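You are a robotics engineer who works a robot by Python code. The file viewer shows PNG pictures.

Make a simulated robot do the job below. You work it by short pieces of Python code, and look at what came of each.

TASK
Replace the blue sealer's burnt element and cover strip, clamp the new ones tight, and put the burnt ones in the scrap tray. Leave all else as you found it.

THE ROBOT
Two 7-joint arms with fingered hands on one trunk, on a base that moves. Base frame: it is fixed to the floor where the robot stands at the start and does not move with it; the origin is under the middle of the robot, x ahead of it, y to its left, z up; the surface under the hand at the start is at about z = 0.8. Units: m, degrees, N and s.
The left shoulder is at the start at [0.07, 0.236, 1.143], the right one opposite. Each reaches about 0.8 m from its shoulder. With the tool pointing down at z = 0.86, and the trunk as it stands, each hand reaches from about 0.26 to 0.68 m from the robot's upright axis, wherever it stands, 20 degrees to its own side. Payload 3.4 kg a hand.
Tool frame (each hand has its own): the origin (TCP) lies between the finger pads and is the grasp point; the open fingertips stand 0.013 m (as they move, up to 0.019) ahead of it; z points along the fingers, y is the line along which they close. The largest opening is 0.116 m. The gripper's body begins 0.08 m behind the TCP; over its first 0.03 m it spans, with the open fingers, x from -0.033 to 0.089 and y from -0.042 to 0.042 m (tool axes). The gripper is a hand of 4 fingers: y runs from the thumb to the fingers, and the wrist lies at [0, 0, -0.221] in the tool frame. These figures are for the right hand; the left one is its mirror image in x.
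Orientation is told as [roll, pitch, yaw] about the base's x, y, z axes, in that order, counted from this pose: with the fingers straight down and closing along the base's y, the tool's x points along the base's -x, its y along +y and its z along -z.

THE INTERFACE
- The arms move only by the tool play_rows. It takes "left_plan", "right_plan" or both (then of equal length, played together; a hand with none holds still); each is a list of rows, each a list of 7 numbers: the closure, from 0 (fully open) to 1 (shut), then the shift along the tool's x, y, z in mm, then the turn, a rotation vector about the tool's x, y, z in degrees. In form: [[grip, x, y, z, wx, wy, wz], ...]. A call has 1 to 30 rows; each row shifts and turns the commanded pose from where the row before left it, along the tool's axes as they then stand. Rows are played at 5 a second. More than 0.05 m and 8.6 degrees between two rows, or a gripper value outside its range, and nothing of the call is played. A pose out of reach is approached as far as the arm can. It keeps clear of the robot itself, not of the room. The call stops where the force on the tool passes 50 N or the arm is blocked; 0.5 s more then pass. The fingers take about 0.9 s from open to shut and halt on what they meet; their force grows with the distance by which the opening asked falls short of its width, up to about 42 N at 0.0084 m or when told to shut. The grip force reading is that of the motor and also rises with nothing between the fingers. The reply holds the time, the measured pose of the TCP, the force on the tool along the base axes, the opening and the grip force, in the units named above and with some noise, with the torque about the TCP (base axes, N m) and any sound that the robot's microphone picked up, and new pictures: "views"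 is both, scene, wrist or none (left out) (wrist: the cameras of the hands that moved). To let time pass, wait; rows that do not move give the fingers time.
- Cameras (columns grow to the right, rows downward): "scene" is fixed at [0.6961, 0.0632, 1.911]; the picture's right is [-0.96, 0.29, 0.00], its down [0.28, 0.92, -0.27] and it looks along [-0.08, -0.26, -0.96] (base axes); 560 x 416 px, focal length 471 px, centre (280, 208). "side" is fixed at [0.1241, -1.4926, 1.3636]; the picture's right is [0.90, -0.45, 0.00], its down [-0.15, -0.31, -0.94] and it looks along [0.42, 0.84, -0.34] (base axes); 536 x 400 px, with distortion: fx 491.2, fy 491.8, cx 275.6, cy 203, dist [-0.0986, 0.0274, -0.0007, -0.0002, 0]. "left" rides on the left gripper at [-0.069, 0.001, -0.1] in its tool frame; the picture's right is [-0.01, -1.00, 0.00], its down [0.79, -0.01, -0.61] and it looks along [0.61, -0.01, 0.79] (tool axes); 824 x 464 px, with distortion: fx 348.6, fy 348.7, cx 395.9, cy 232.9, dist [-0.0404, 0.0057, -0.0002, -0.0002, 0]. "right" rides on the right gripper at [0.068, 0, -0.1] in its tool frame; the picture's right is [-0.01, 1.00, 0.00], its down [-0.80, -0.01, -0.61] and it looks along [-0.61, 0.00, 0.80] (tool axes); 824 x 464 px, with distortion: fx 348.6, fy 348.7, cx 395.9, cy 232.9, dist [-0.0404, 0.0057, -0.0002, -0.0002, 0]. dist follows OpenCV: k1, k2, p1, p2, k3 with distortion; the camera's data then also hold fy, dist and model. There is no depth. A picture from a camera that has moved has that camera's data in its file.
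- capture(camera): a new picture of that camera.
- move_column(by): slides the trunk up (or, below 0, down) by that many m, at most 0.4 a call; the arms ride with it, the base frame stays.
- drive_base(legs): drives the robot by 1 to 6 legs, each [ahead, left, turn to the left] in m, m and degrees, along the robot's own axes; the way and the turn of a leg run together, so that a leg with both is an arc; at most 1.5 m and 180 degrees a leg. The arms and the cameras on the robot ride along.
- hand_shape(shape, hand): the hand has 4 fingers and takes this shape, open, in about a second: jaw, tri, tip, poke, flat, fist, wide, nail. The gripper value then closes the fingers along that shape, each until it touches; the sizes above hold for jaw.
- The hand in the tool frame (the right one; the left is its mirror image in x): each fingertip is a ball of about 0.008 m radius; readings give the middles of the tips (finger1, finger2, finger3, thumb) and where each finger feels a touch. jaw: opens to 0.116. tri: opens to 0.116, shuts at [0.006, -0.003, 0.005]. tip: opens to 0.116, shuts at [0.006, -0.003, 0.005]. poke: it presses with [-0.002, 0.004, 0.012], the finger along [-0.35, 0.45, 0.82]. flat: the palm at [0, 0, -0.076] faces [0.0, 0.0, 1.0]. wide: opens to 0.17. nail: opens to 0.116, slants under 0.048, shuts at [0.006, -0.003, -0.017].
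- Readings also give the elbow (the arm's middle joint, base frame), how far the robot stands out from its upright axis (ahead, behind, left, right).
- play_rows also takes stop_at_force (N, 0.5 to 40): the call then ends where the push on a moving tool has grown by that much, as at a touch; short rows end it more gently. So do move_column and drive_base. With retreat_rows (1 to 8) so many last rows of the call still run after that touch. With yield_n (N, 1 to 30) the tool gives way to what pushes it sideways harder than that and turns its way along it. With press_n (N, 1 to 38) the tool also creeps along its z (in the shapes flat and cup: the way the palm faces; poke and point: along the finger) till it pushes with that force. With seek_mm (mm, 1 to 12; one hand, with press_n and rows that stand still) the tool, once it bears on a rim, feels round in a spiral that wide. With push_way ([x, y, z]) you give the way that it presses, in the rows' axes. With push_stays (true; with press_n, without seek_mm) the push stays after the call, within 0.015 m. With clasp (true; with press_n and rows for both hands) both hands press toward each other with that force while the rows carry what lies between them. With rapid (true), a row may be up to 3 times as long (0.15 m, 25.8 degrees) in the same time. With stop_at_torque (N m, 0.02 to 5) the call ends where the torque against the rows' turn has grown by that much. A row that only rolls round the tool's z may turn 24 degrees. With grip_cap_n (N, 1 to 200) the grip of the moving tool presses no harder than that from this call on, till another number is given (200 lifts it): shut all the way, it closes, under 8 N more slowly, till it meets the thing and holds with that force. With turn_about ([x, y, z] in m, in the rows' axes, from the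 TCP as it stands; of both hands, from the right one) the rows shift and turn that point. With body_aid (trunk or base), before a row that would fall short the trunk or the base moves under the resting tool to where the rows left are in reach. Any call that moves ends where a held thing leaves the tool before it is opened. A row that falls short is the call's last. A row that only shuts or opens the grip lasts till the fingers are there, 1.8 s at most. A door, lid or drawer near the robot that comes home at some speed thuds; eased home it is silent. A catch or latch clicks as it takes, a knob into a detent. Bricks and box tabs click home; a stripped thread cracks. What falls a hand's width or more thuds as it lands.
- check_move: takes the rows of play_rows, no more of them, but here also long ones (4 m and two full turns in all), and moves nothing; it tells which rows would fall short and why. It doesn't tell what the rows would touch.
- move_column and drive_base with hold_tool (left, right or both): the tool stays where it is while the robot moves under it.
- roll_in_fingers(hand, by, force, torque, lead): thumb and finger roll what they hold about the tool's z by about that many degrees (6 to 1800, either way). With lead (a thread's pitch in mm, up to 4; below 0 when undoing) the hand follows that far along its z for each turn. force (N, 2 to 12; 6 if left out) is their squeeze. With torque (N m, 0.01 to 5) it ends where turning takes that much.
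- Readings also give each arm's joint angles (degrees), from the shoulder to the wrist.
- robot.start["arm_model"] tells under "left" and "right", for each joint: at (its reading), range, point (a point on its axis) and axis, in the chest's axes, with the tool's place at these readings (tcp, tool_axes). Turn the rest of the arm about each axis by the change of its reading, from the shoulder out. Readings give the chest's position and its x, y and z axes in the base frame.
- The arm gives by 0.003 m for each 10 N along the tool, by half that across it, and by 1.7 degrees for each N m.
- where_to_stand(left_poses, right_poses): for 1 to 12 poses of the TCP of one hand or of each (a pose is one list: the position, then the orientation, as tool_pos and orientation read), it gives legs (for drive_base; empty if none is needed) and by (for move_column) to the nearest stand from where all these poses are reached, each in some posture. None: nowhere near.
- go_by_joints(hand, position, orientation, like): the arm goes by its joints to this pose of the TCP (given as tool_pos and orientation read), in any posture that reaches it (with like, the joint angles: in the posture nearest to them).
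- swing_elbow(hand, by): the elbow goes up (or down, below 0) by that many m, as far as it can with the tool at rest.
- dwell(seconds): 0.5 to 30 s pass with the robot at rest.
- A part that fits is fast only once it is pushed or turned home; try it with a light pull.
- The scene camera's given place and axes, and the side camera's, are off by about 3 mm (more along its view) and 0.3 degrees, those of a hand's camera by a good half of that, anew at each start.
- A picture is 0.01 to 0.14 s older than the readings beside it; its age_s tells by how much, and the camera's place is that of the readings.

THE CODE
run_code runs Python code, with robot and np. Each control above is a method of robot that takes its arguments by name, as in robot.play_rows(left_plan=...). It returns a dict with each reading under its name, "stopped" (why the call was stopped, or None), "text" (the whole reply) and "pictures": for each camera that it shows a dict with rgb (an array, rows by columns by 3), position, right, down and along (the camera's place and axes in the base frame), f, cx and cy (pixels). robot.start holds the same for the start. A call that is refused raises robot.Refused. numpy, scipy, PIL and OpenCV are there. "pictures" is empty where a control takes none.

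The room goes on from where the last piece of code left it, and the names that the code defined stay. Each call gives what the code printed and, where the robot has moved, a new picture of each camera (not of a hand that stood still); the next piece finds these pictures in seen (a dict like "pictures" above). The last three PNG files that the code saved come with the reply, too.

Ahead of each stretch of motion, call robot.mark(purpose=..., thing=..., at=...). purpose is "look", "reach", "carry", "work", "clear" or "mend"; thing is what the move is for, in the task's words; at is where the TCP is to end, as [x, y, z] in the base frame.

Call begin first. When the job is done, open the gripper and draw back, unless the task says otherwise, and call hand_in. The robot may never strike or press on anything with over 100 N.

Request:
begin()

```text
The code runs in /workdir/runs/start0.
clock: 0.0
left_tool_pos: [0.4621, 0.0291, 1.026]
left_orientation: [0.2, 0.0, 0.0]
left_contact_force: [-0.2, -0.2, -1.2]
left_ft_torque: [-0.01, -0.02, 0.0]
left_finger_gap: 0.1157
left_grasp_force: 0.1
left_shape: jaw
left_fingertips: [[-0.0186, 0.0665, 0.0053], [0.0188, 0.0665, 0.0053], [0.0189, -0.0659, 0.0055], [-0.019, -0.066, 0.005]]
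left_joint angles: [93.7, 18.9, -75.9, 89.2, -86.7, 105.3, -18.9]
left_elbow: [0.3383, 0.2967, 1.1676]
right_tool_pos: [0.4612, -0.3645, 1.0307]
right_orientation: [0.0, 0.1, -0.1]
right_contact_force: [-0.4, -0.2, -0.7]
right_ft_torque: [0.01, -0.03, -0.03]
right_finger_gap: 0.1157
right_grasp_force: 0.1
right_shape: jaw
right_fingertips: [[0.0189, 0.0661, 0.0051], [-0.0186, 0.0665, 0.0045], [-0.0189, -0.0659, 0.005], [0.019, -0.0656, 0.0055]]
right_joint angles: [-24.9, 127.1, 23.5, 97.9, -57.6, 80.0, 110.8]
right_elbow: [0.167, -0.4472, 1.2898]
trunk travel left (down, up): [-0.65, 0.29]
robot x, y, heading: [0.0028, -0.0, -0.2]
stands out: [0.557, 0.263, 0.364, 0.523]
chest position: [0.0042, -0.0014, 1.1442]
chest axes: [[1.0, 0.0, -0.0028], [0.0, 1.0, 0.0011], [0.0028, -0.0011, 1.0]]
at 0 s; pictures: scene, right, left, side
```

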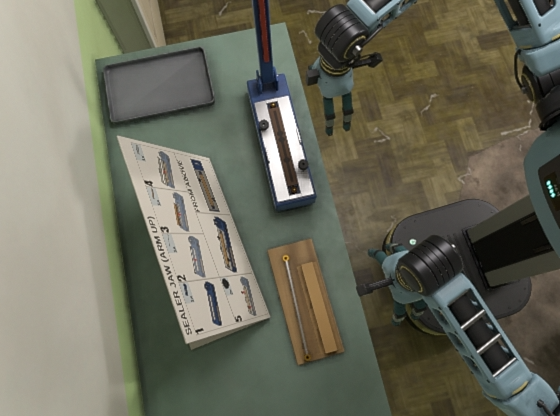

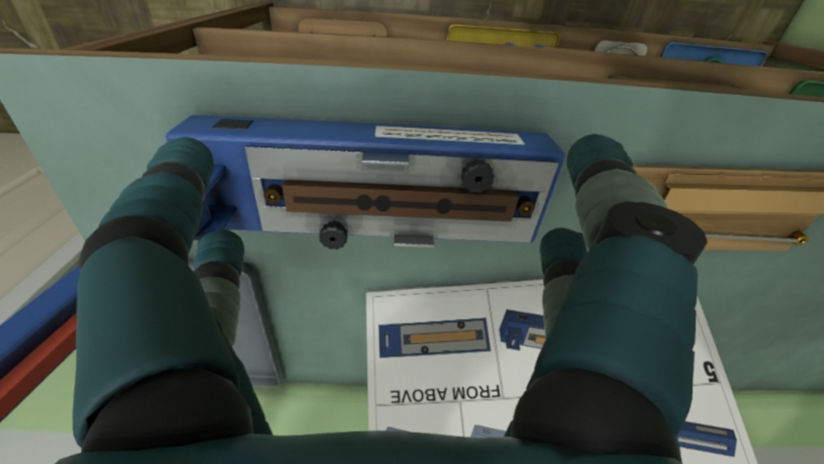

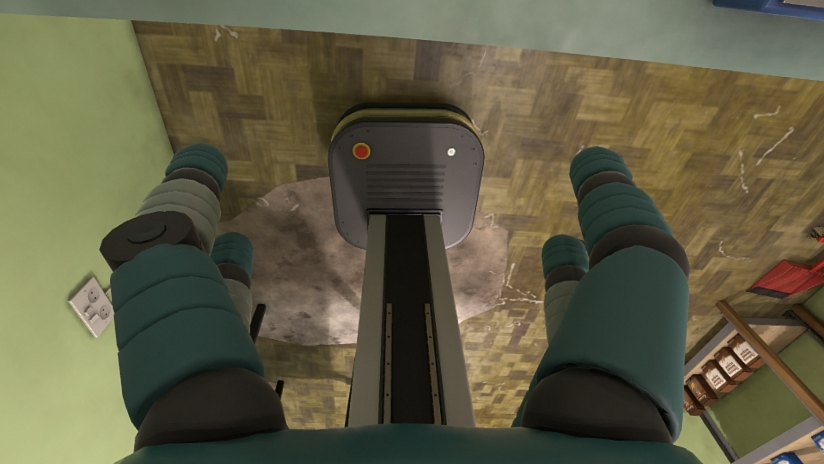

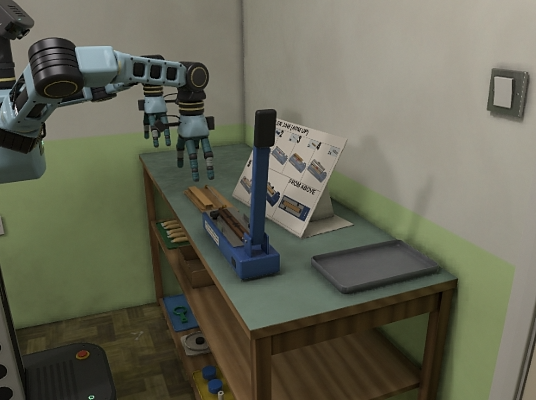

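```python
from PIL import Image
import cv2, os
print(os.getcwd())
print(robot.start.keys())
for k,p in robot.start['pictures'].items():
    print(k, {kk:(vv if kk!='rgb' else vv.shape) for kk,vv in p.items()})
def crop(p, box, s, name):
    im=Image.fromarray(p['rgb'] if isinstance(p,dict) else p).crop(box)
    im=im.resize((int(im.width*s),int(im.height*s)),Image.LANCZOS); im.save(name); return im
P=robot.start['pictures']
im=Image.fromarray(P['scene']['rgb']).crop((105,120,285,360)).resize((180*5,240*5),Image.LANCZOS).rotate(-105,expand=True,resample=Image.BICUBIC); im.save('card.png')
crop(P['scene'],(220,60,360,380),4,'sc.png')
crop(P['right'],(150,90,600,270),3,'r.png')
print(robot.start['arm_model'])
```

```text
/workdir/runs/start0
dict_keys(['stopped', 'text', 'clock', 'left_tool_pos', 'left_orientation', 'left_contact_force', 'left_ft_torque', 'left_finger_gap', 'left_grasp_force', 'left_shape', 'left_fingertips', 'left_joint angles', 'left_elbow', 'right_tool_pos', 'right_orientation', 'right_contact_force', 'right_ft_torque', 'right_finger_gap', 'right_grasp_force', 'right_shape', 'right_fingertips', 'right_joint angles', 'right_elbow', 'trunk travel left (down, up)', 'robot x, y, heading', 'stands out', 'chest position', 'chest axes', 'pictures', 'arm_model'])
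scene {'position': array([0.6961, 0.0632, 1.911 ]), 'right': array([-0.9584,  0.2855,  0.    ]), 'down': array([ 0.275 ,  0.923 , -0.2692]), 'along': array([-0.0769, -0.258 , -0.9631]), 'f': 471.1, 'cx': 280.0, 'cy': 208.0, 'age_s': 0.079, 'rgb': (416, 560, 3)}
right {'position': array([ 0.3922, -0.3634,  1.1294]), 'right': array([ 1.040e-02,  9.999e-01, -5.000e-04]), 'down': array([ 0.7948, -0.008 ,  0.6068]), 'along': array([ 0.6067, -0.0066, -0.7949]), 'f': 348.6, 'cx': 395.9, 'cy': 232.9, 'fy': 348.7, 'dist': array([-0.0404,  0.0057, -0.0002, -0.0002,  0.    ]), 'model': 'radial', 'age_s': 0.046, 'rgb': (464, 824, 3)}
left {'position': array([0.5299, 0.0296, 1.128 ]), 'right': array([ 1.02e-02, -1.00e+00, -4.00e-04]), 'down': array([-0.7947, -0.0083,  0.6069]), 'along': array([-0.6069, -0.0059, -0.7948]), 'f': 348.6, 'cx': 395.9, 'cy': 232.9, 'fy': 348.7, 'dist': array([-0.0404,  0.0057, -0.0002, -0.0002,  0.    ]), 'model': 'radial', 'age_s': 0.022, 'rgb': (464, 824, 3)}
side {'position': array([ 0.1241, -1.4926,  1.3636]), 'right': array([ 0.8954, -0.4452,  0.    ]), 'down': array([-0.1527, -0.307 , -0.9394]), 'along': array([ 0.4182,  0.8411, -0.3429]), 'f': 491.2, 'cx': 275.6, 'cy': 203.0, 'fy': 491.8, 'dist': array([-0.0986,  0.0274, -0.0007, -0.0002,  0.    ]), 'model': 'radial', 'age_s': 0.05, 'rgb': (400, 536, 3)}
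{'left': {'at': [93.7, 18.89, -75.89, 89.17, -86.73, 105.28, -18.86], 'range': [[-66.0, 170.0], [-23.0, 147.0], [-147.0, 147.0], [2.0, 144.0], [-164.0, 164.0], [-115.0, 115.0], [-172.0, 172.0]], 'point': [[0.0668, 0.1705, 0.0001], [0.0668, 0.2374, 0.0], [0.1442, 0.2639, 0.0052], [0.3335, 0.2996, 0.0249], [0.3906, 0.2206, 0.0525], [0.4547, 0.0323, 0.1075], [0.4549, 0.0323, 0.0525]], 'axis': [[0.0, -1.0, 0.0011], [-0.0673, 0.0011, 0.9977], [-0.944, -0.3238, -0.0633], [0.144, -0.2318, -0.9621], [-0.3105, 0.9125, -0.2663], [0.9463, 0.3233, 0.0044], [-0.0051, 0.0013, 1.0]], 'slides': [False, False, False, False, False, False, False], 'tcp': [0.4558, 0.032, -0.1139], 'tool_axes': [[-1.0, 0.0, -0.0051], [0.0001, 1.0, -0.0013], [0.0051, -0.0013, -1.0]]}, 'right': {'at': [-24.86, 127.09, 23.5, 97.94, -57.62, 80.0, 110.78], 'range': [[-66.0, 170.0], [-23.0, 147.0], [-147.0, 147.0], [2.0, 144.0], [-164.0, 164.0], [-115.0, 115.0], [-172.0, 172.0]], 'point': [[0.0668, -0.1679, 0.0005], [0.0668, -0.2348, 0.0005], [0.0875, -0.3002, 0.0456], [0.1634, -0.4459, 0.1479], [0.2639, -0.4338, 0.1467], [0.4542, -0.3619, 0.1117], [0.4545, -0.362, 0.0567]], 'axis': [[0.0, -1.0, 0.0011], [-0.9085, 0.0005, 0.4178], [0.252, -0.7971, 0.5488], [-0.0566, 0.554, 0.8306], [0.922, 0.3482, -0.1694], [-0.3538, 0.9353, -0.0032], [0.0051, -0.0015, -1.0]], 'slides': [False, False, False, False, False, False, False], 'tcp': [0.4553, -0.3623, -0.1097], 'tool_axes': [[-1.0, 0.001, -0.0051], [0.0011, 1.0, -0.0015], [0.0051, -0.0015, -1.0]]}}
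at 0 s; pictures: card.png, sc.png, r.png
```

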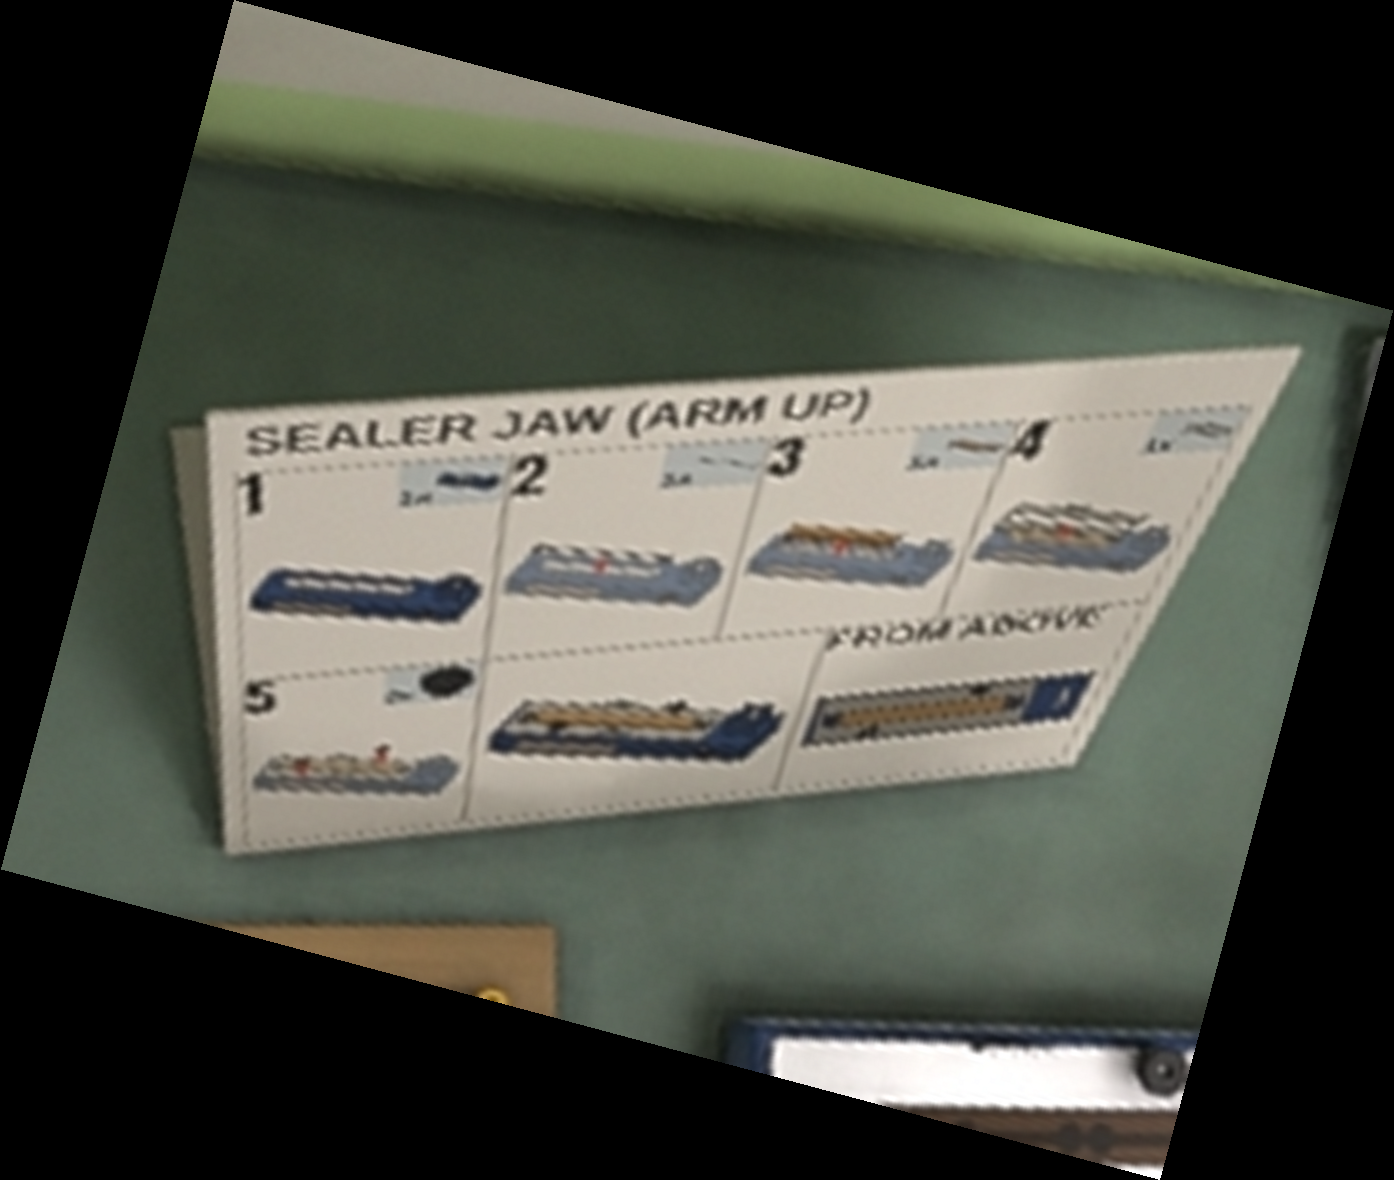

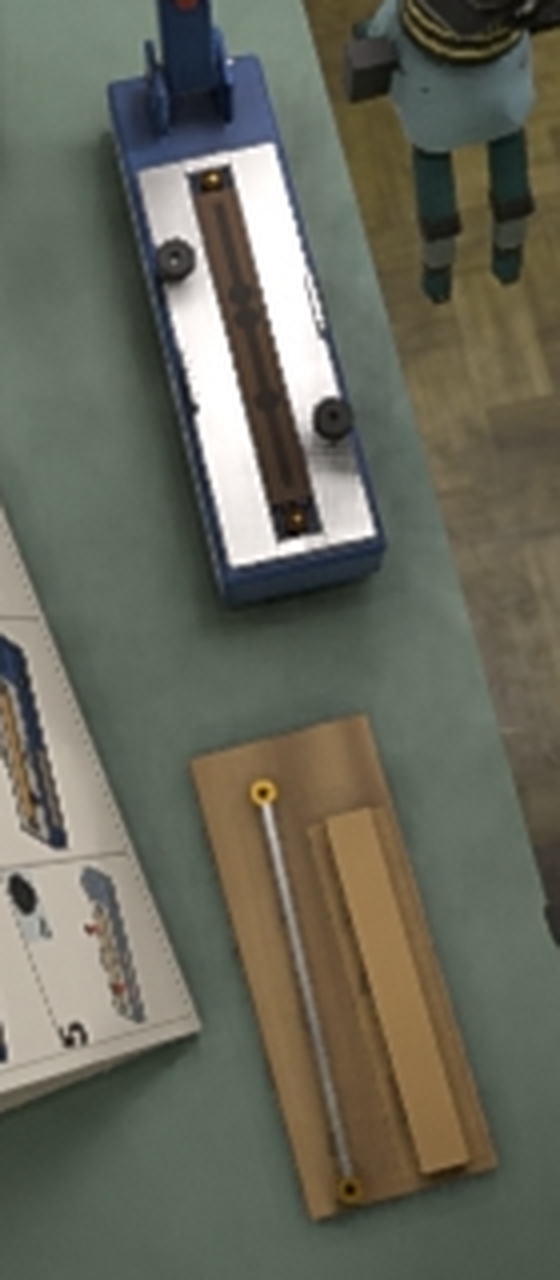

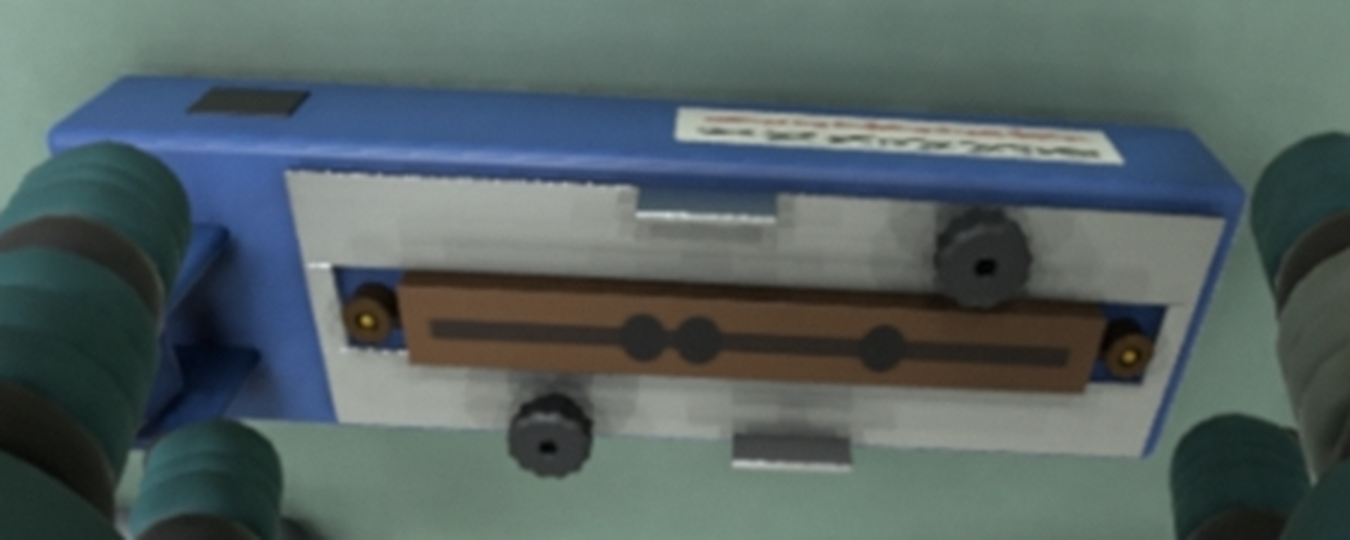

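```python
def cap(cam,n=1):
    ps=[robot.capture(camera=cam) for i in range(n)]
    ps=[p['pictures'][cam] for p in ps]
    q=dict(ps[-1]); q['rgb']=np.mean([p['rgb'].astype(float) for p in ps],0).round().astype(np.uint8); return q
R0=cap('right',4); S0=cap('scene',4); D0=cap('side',4)
im=Image.fromarray(R0['rgb']).rotate(180); W,H=im.size
im.crop((W-560,H-260,W-340,H-100)).resize((220*6,160*6),Image.BICUBIC).save('a.png')
im.crop((W-824,H-464,W-340,H-140)).resize((484*3,324*3),Image.BICUBIC).save('b.png')
crop(D0,(170,100,370,300),6,'c.png')
```

```text
at 0 s; pictures: a.png, b.png, c.png
```

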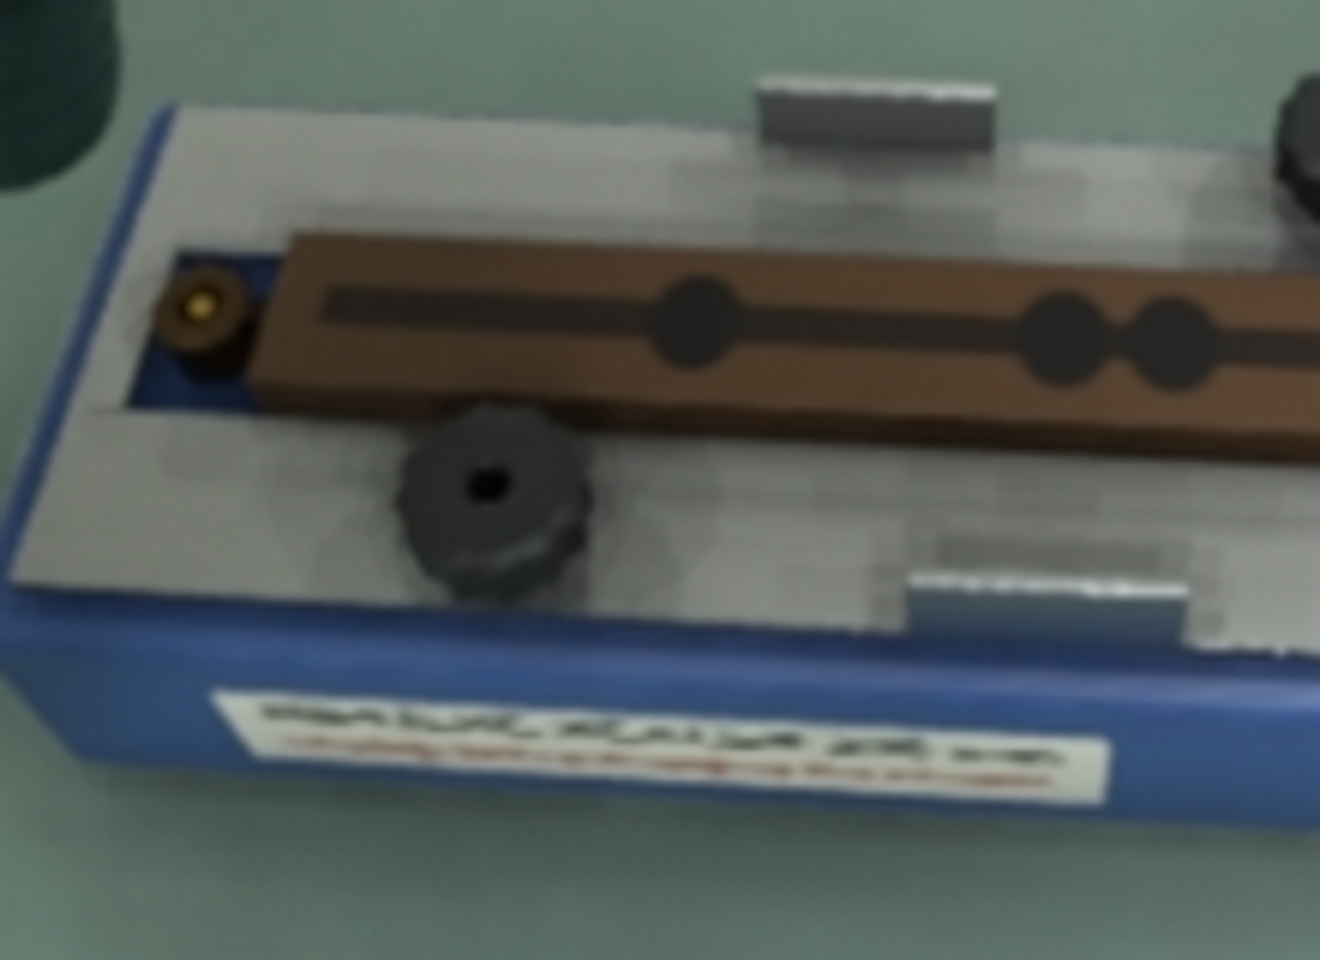

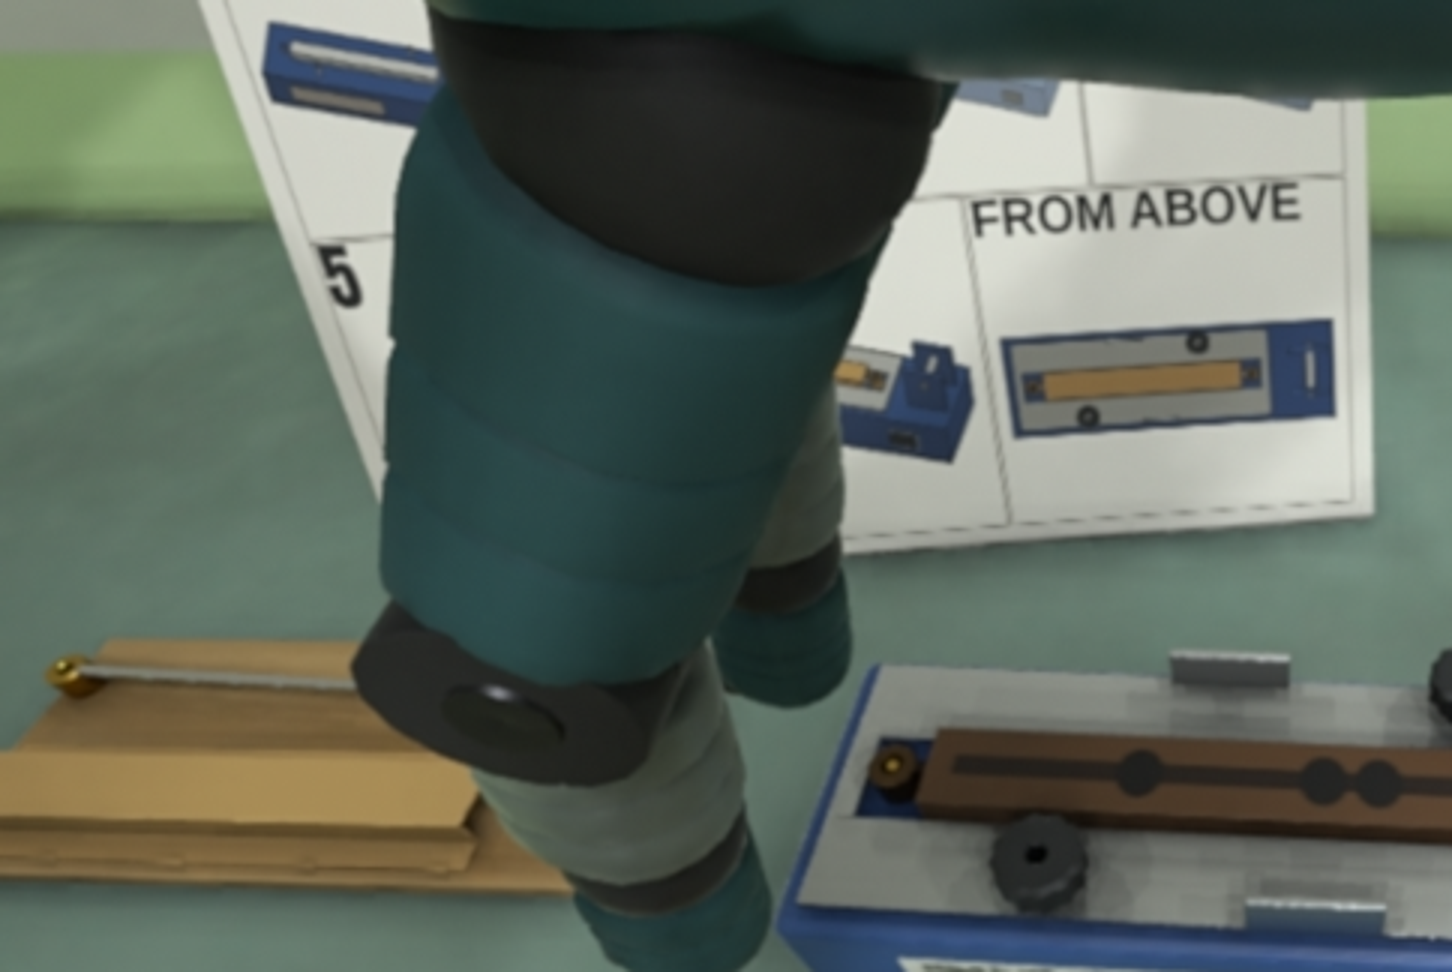

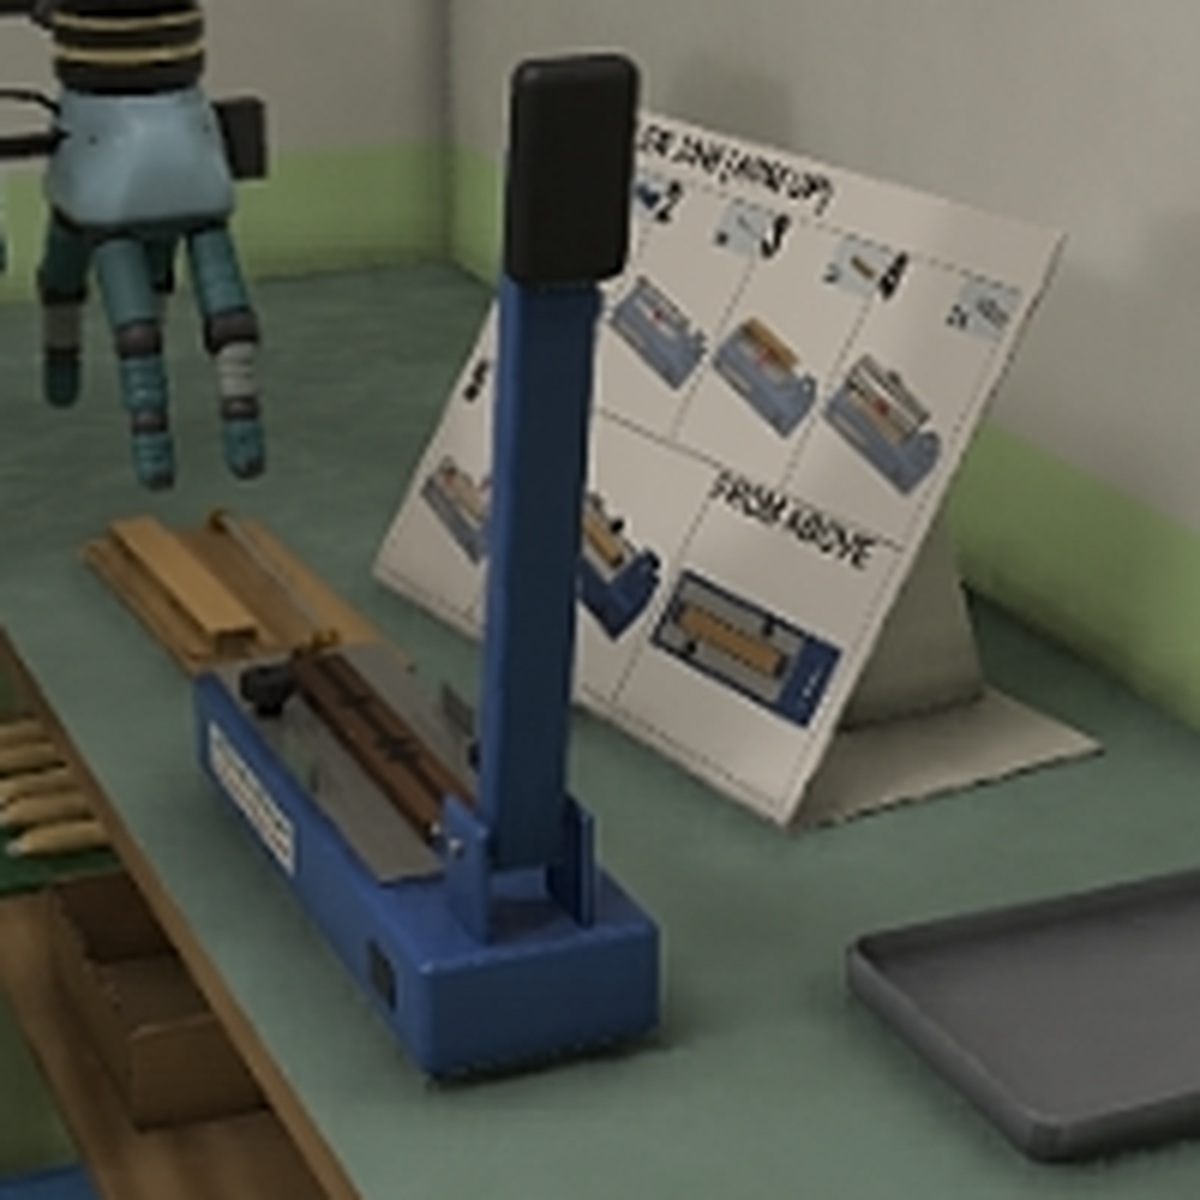

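```python
from scipy.spatial.transform import Rotation as Rot
from scipy.optimize import least_squares
np.set_printoptions(precision=4,suppress=True,linewidth=160)
def Kd(p):
    K=np.array([[p['f'],0,p['cx']],[0,p.get('fy',p['f']),p['cy']],[0,0,1.]]); return K,np.array(p.get('dist',np.zeros(5)),float)
def Rc(p): return np.array([p['right'],p['down'],p['along']],float)
def ray(p,uv):
    K,d=Kd(p); n=cv2.undistortPointsIter(np.array([[uv]],float),K,d,None,None,(3,50,1e-9))[0,0]
    v=Rc(p).T@np.array([n[0],n[1],1]); return np.array(p['position'],float),v/np.linalg.norm(v)
def proj(p,X):
    X=np.atleast_2d(np.array(X,float)); K,d=Kd(p); c=(X-p['position'])@Rc(p).T
    return cv2.projectPoints(c,np.zeros(3),np.zeros(3),K,d)[0][:,0]
def onz(p,uv,z):
    o,v=ray(p,uv); return o+v*(z-o[2])/v[2]
def tri(obs):
    A=np.zeros((3,3));b=np.zeros(3)
    for p,uv in obs:
        o,v=ray(p,uv); M=np.eye(3)-np.outer(v,v); A+=M;b+=M@o
    X=np.linalg.solve(A,b); return X,[np.round(proj(p,X)[0]-uv,1) for p,uv in obs]
from PIL import ImageDraw
def zoom(p,box,s,name,pts=None,step=10,gain=1.0,grid=True):
    a=np.clip(p['rgb'].astype(float)*gain,0,255).astype(np.uint8)
    im=Image.fromarray(a).crop(box); im=im.resize((int(im.width*s),int(im.height*s)),Image.BICUBIC)
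    d=ImageDraw.Draw(im)
    if grid:
      for u in range((box[0]//step+1)*step,box[2],step):
        x=(u-box[0]+.5)*s; d.line([x,0,x,8],fill=(255,255,0)); d.text((x+2,8),str(u),fill=(255,255,0))
      for v in range((box[1]//step+1)*step,box[3],step):
        y=(v-box[1]+.5)*s; d.line([0,y,8,y],fill=(255,255,0)); d.text((10,y-4),str(v),fill=(255,255,0))
    if pts is not None:
        for u,v in proj(p,pts):
            x=(u-box[0]+.5)*s;y=(v-box[1]+.5)*s; d.line([x-5,y,x+5,y],fill=(255,0,0)); d.line([x,y-5,x,y+5],fill=(255,0,0))
    im.save(name); return im
def sc(x,y): return (220+x/4-.5,60+y/4-.5)
def rr(x,y): return (150+x/3-.5,90+y/3-.5)
F={'postR':[(S0,sc(212,179)),(R0,rr(366,320))],'postL':[(S0,sc(297,519)),(R0,rr(1128,357))],
'nutfar':[(S0,sc(175,259)),(R0,rr(548,447))],'nutnear':[(S0,sc(332,417)),(R0,rr(985,267))],
'fr near R':[(S0,sc(273,145)),(R0,rr(286,171))],'fr near L':[(S0,sc(376,536)),(R0,rr(1224,218))],
'fr far L':[(S0,sc(230,567)),(R0,rr(1143,456))],'fr far R':[(S0,sc(137,170)),(R0,rr(337,421))],
'blob1':[(S0,sc(241,297)),(R0,rr(644,337))],'blob3':[(S0,sc(267,399)),(R0,rr(883,348))],
'newL':[(S0,sc(349,1189)),(R0,(801,239))]}
for k,o in F.items(): print(k,*tri(o))
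zoom(S0,(235,65,330,220),8,'a.png'); zoom(S0,(255,230,355,375),8,'b.png');zoom(R0,(620,150,824,270),7,'c.png')
```

```text
postR [ 0.5542 -0.4774  0.8614] [array([0.1, 0.1]), array([-0.3,  0.1])]
postL [ 0.5677 -0.2493  0.8666] [array([0.8, 0.4]), array([-1.8,  1.4])]
nutfar [ 0.5922 -0.4253  0.8755] [array([0.1, 0.2]), array([-0.5,  0.2])]
nutnear [ 0.531  -0.2998  0.8776] [array([0.8, 0.5]), array([-2.2,  1.8])]
fr near R [ 0.51   -0.4929  0.8534] [array([0.1, 0.2]), array([-0.6,  0.2])]
fr near L [ 0.5255 -0.2286  0.8595] [array([0.8, 0.3]), array([-1.9,  1.7])]
fr far L [ 0.6123 -0.2336  0.86  ] [array([1.1, 0.7]), array([-2.5,  1.8])]
fr far R [ 0.5963 -0.4989  0.8558] [array([0.1, 0.3]), array([-0.8,  0.3])]
blob1 [ 0.5597 -0.3946  0.8645] [array([0.3, 0.3]), array([-0.9,  0.5])]
blob3 [ 0.5631 -0.3245  0.8681] [array([0.8, 0.7]), array([-2.3,  1.7])]
newL [0.6468 0.1166 0.8181] [array([1.5, 0.4]), array([-3.2,  1.8])]
at 0 s; pictures: a.png, b.png, c.png
```

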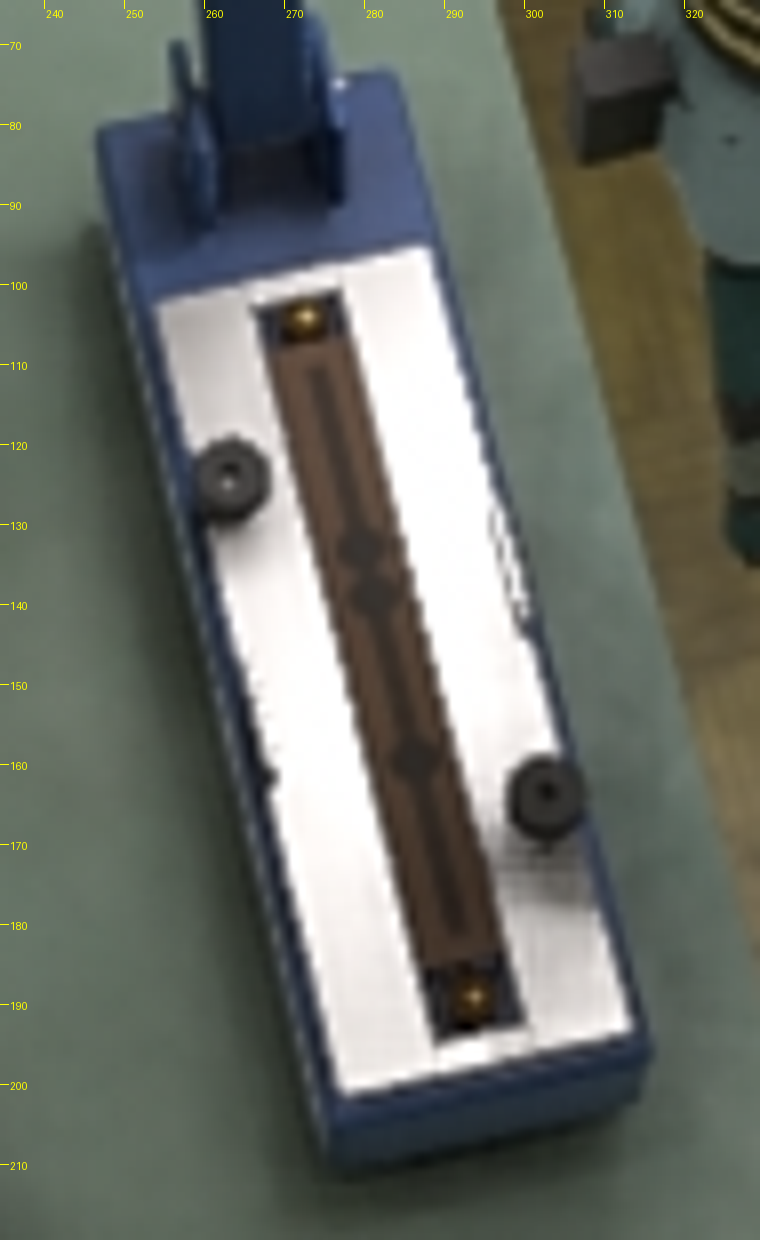

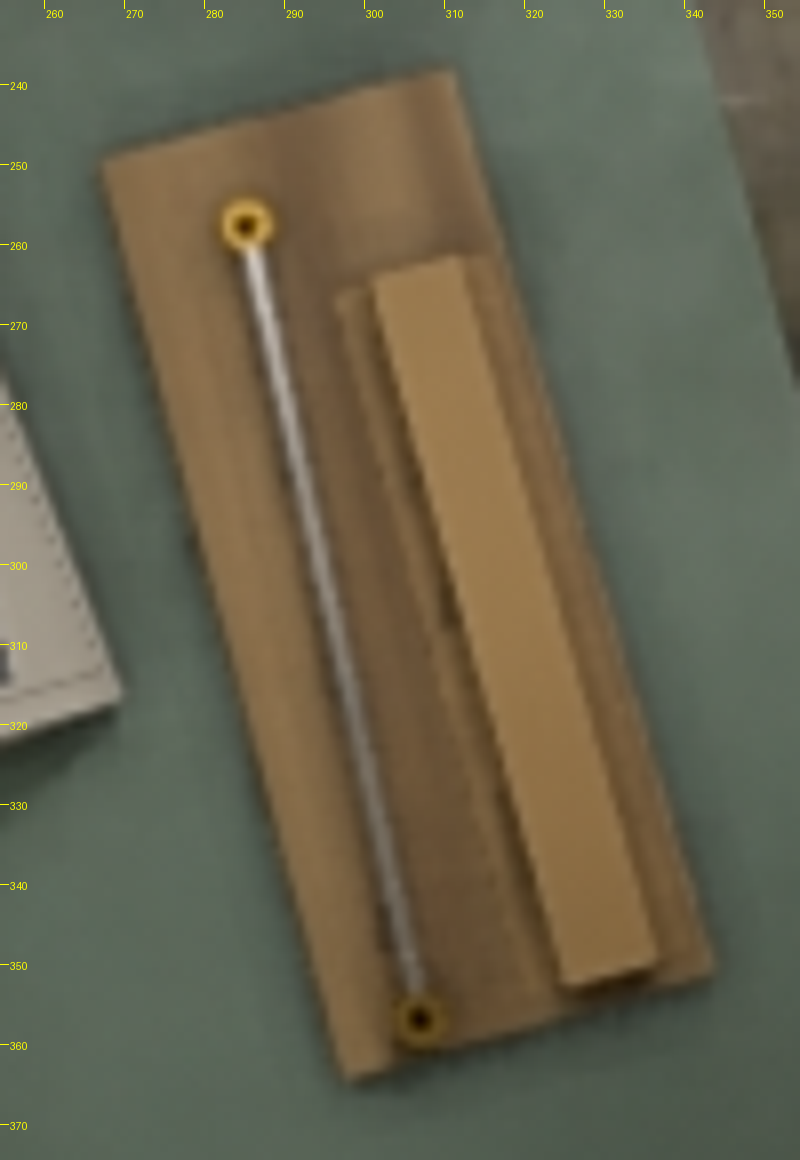

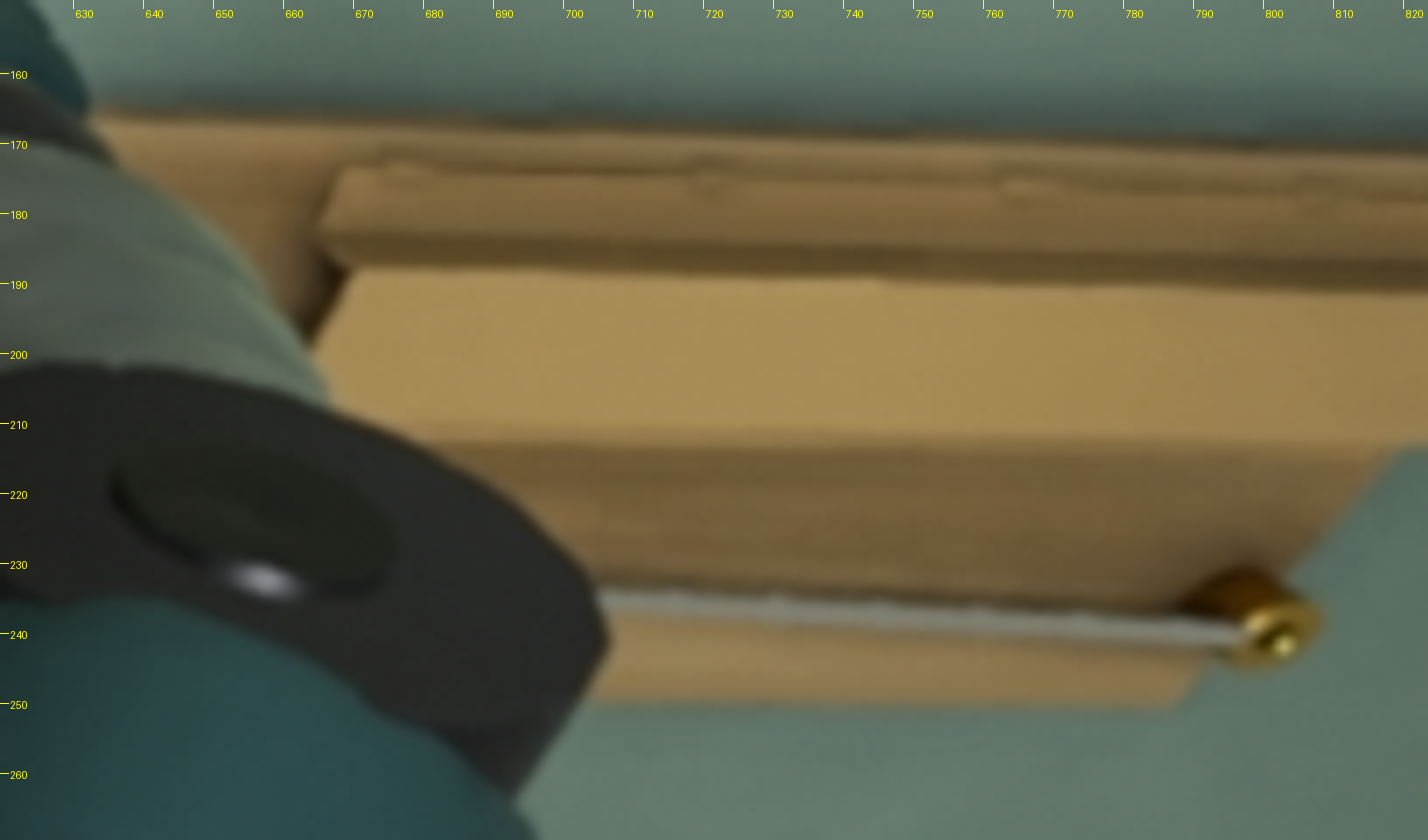

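```python
L0=cap('left',2)
zoom(S0,(85,0,310,200),6,'a.png'); zoom(D0,(220,100,470,340),5,'b.png')
def d6(x,y): return (170+x/6-.5,100+y/6-.5)
print('card top R',*tri([(S0,(117.5,135.5)),(D0,d6(1068,232))]))
print('card bot R',*tri([(S0,(210,156)),(D0,d6(790,830))]))
print('card bot L',*tri([(S0,(269.5,317)),(D0,d6(373,575))]))
print('table corner near R',*tri([(S0,(284,23)),(D0,(250,331))]))
print('table corner far R',*tri([(S0,(95,60)),(D0,(458,278))]))
for uv in [(285,23),(350,260),(392,415)]: print('edge',onz(S0,uv,0.8))
for uv in [(102,66),(202,47),(215,102),(108,124)]: print('tray',onz(S0,uv,0.815))
for uv in [(267.5,249.5),(311,238),(343.5,351),(297.5,364.5)]: print('board',onz(S0,uv,0.806))
for uv in [(285,257.5),(307,356.7)]: print('elem',onz(S0,uv,0.816))
for uv in [(301,263.7),(312,261.3),(336.3,349.5),(325,352.3)]: print('strip',onz(S0,uv,0.816))
print('base front',onz(L0,(405,108),0.2),onz(L0,(405,108),0.1),onz(L0,(330,150),0.2),onz(L0,(484,150),0.2))
o,v=ray(D0,(265,110)); 
for y in (-0.5,-0.53,-0.56,-0.6): print('arm top',o+v*(y-o[1])/v[1])
```

```text
card top R [ 0.8904 -0.3932  1.0688] [array([-0.6, -0.2]), array([-0.4,  0.2])]
card bot R [ 0.7387 -0.4127  0.8081] [array([-0.4, -0.1]), array([-0.4,  0.1])]
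card bot L [0.7032 0.0091 0.8069] [array([0.8, 0. ]), array([ 0.5, -0. ])]
table corner near R [ 0.4439 -0.7392  0.797 ] [array([0.6, 0. ]), array([ 0.7, -0. ])]
table corner far R [ 0.9664 -0.7721  0.8006] [array([-0.4, -0.2]), array([-0.5,  0.2])]
edge [ 0.4433 -0.7369  0.8   ]
edge [ 0.4847 -0.064   0.8   ]
edge [0.5071 0.2845 0.8   ]
tray [ 0.9475 -0.7372  0.815 ]
tray [ 0.6808 -0.7178  0.815 ]
tray [ 0.6882 -0.5501  0.815 ]
tray [ 0.9644 -0.5678  0.815 ]
board [ 0.6656 -0.1431  0.806 ]
board [ 0.5581 -0.1402  0.806 ]
board [0.5664 0.1273 0.806 ]
board [0.6739 0.1254 0.806 ]
elem [ 0.6318 -0.1113  0.816 ]
elem [0.6491 0.1151 0.816 ]
strip [ 0.6002 -0.0866  0.816 ]
strip [ 0.5739 -0.0847  0.816 ]
strip [0.5819 0.1192 0.816 ]
strip [0.6079 0.1176 0.816 ]
base front [0.2363 0.0029 0.2   ] [0.2047 0.     0.1   ] [0.1158 0.2131 0.2   ] [ 0.1207 -0.225   0.2   ]
arm top [ 0.5912 -0.5     1.1838]
arm top [ 0.5771 -0.53    1.1892]
arm top [ 0.563  -0.56    1.1946]
arm top [ 0.5442 -0.6     1.2019]
at 0 s; pictures: a.png, b.png
```

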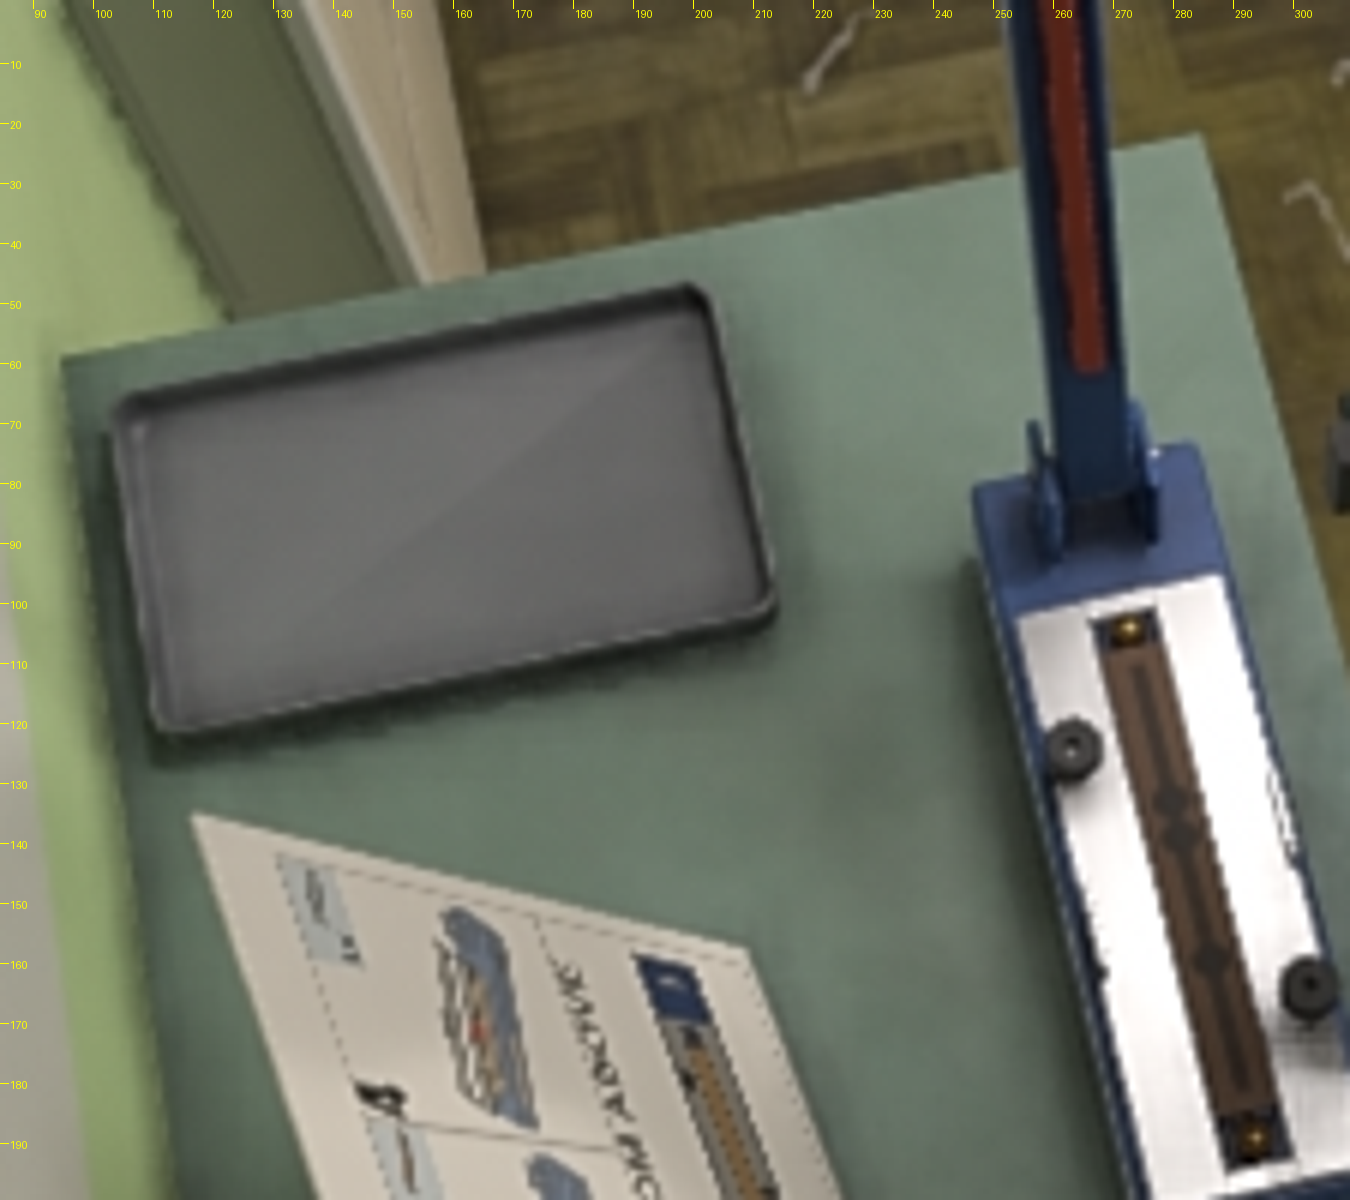

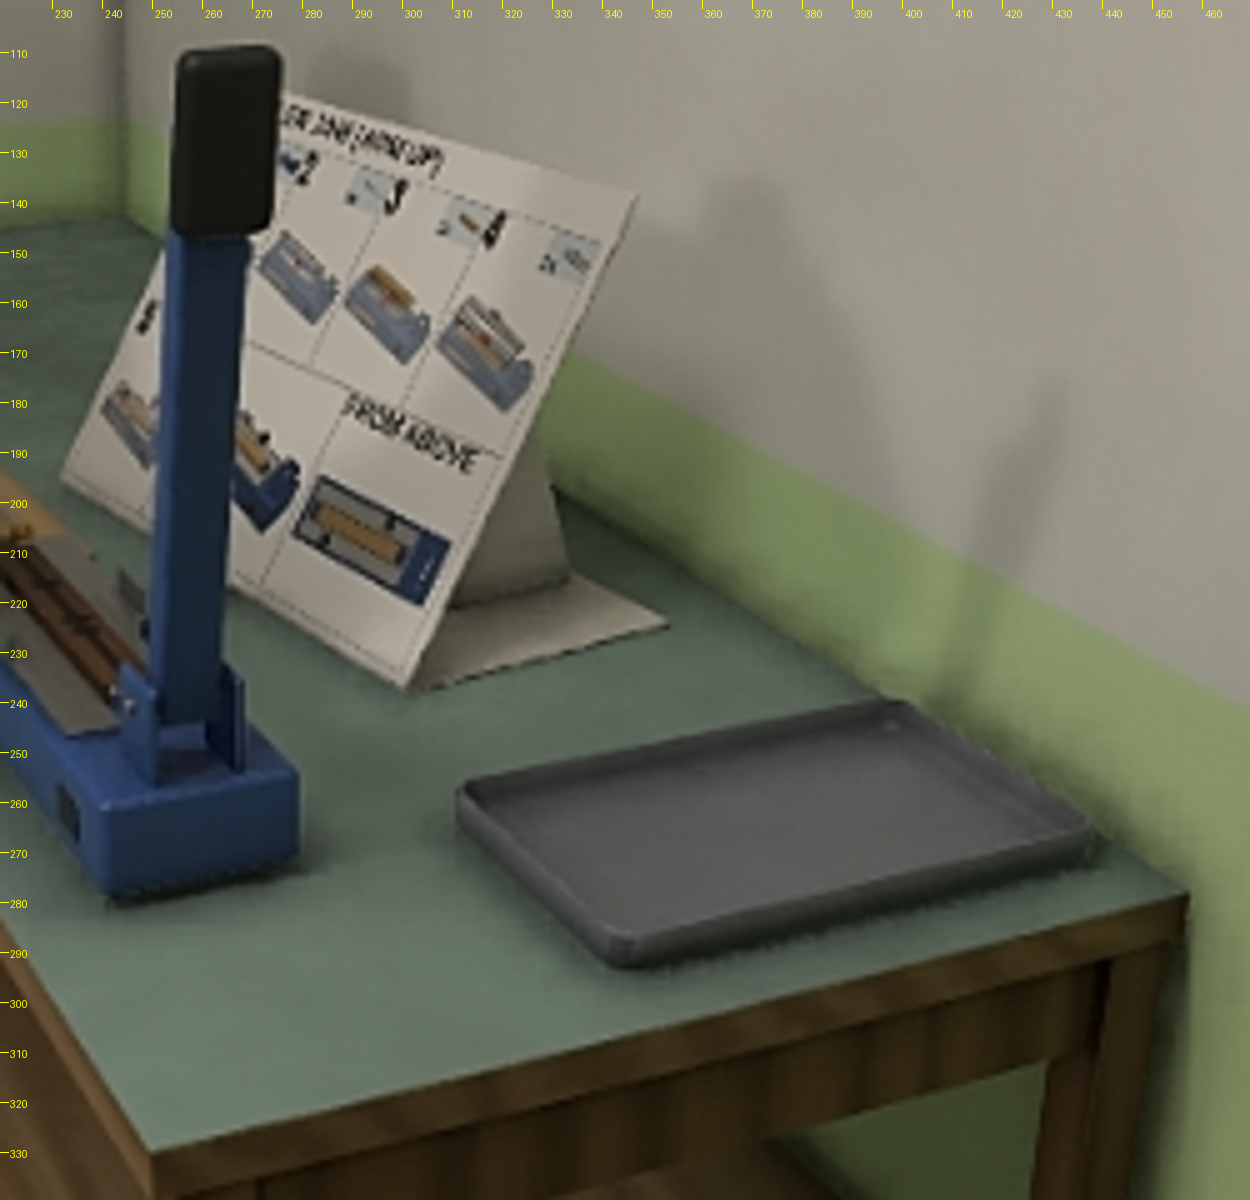

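```python
print(tri([(L0,(451,152)),(S0,(413,241))]))
zoom(L0,(300,80,520,270),5,'a.png'); zoom(S0,(360,180,560,360),5,'b.png'); zoom(D0,(0,0,268,400),3,'c.png',step=20)
print(robot.start['text'])
```

```text
(array([ 0.1457, -0.1224,  0.2689]), [array([ 1.2, -0.5]), array([0.7, 0.6])])
clock: 0.0
left_tool_pos: [0.4621, 0.0291, 1.026]
left_orientation: [0.2, 0.0, 0.0]
left_contact_force: [-0.2, -0.2, -1.2]
left_ft_torque: [-0.01, -0.02, 0.0]
left_finger_gap: 0.1157
left_grasp_force: 0.1
left_shape: jaw
left_fingertips: [[-0.0186, 0.0665, 0.0053], [0.0188, 0.0665, 0.0053], [0.0189, -0.0659, 0.0055], [-0.019, -0.066, 0.005]]
left_joint angles: [93.7, 18.9, -75.9, 89.2, -86.7, 105.3, -18.9]
left_elbow: [0.3383, 0.2967, 1.1676]
right_tool_pos: [0.4612, -0.3645, 1.0307]
right_orientation: [0.0, 0.1, -0.1]
right_contact_force: [-0.4, -0.2, -0.7]
right_ft_torque: [0.01, -0.03, -0.03]
right_finger_gap: 0.1157
right_grasp_force: 0.1
right_shape: jaw
right_fingertips: [[0.0189, 0.0661, 0.0051], [-0.0186, 0.0665, 0.0045], [-0.0189, -0.0659, 0.005], [0.019, -0.0656, 0.0055]]
right_joint angles: [-24.9, 127.1, 23.5, 97.9, -57.6, 80.0, 110.8]
right_elbow: [0.167, -0.4472, 1.2898]
trunk travel left (down, up): [-0.65, 0.29]
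robot x, y, heading: [0.0028, -0.0, -0.2]
stands out: [0.557, 0.263, 0.364, 0.523]
chest position: [0.0042, -0.0014, 1.1442]
chest axes: [[1.0, 0.0, -0.0028], [0.0, 1.0, 0.0011], [0.0028, -0.0011, 1.0]]
at 0 s; pictures: a.png, b.png, c.png
```

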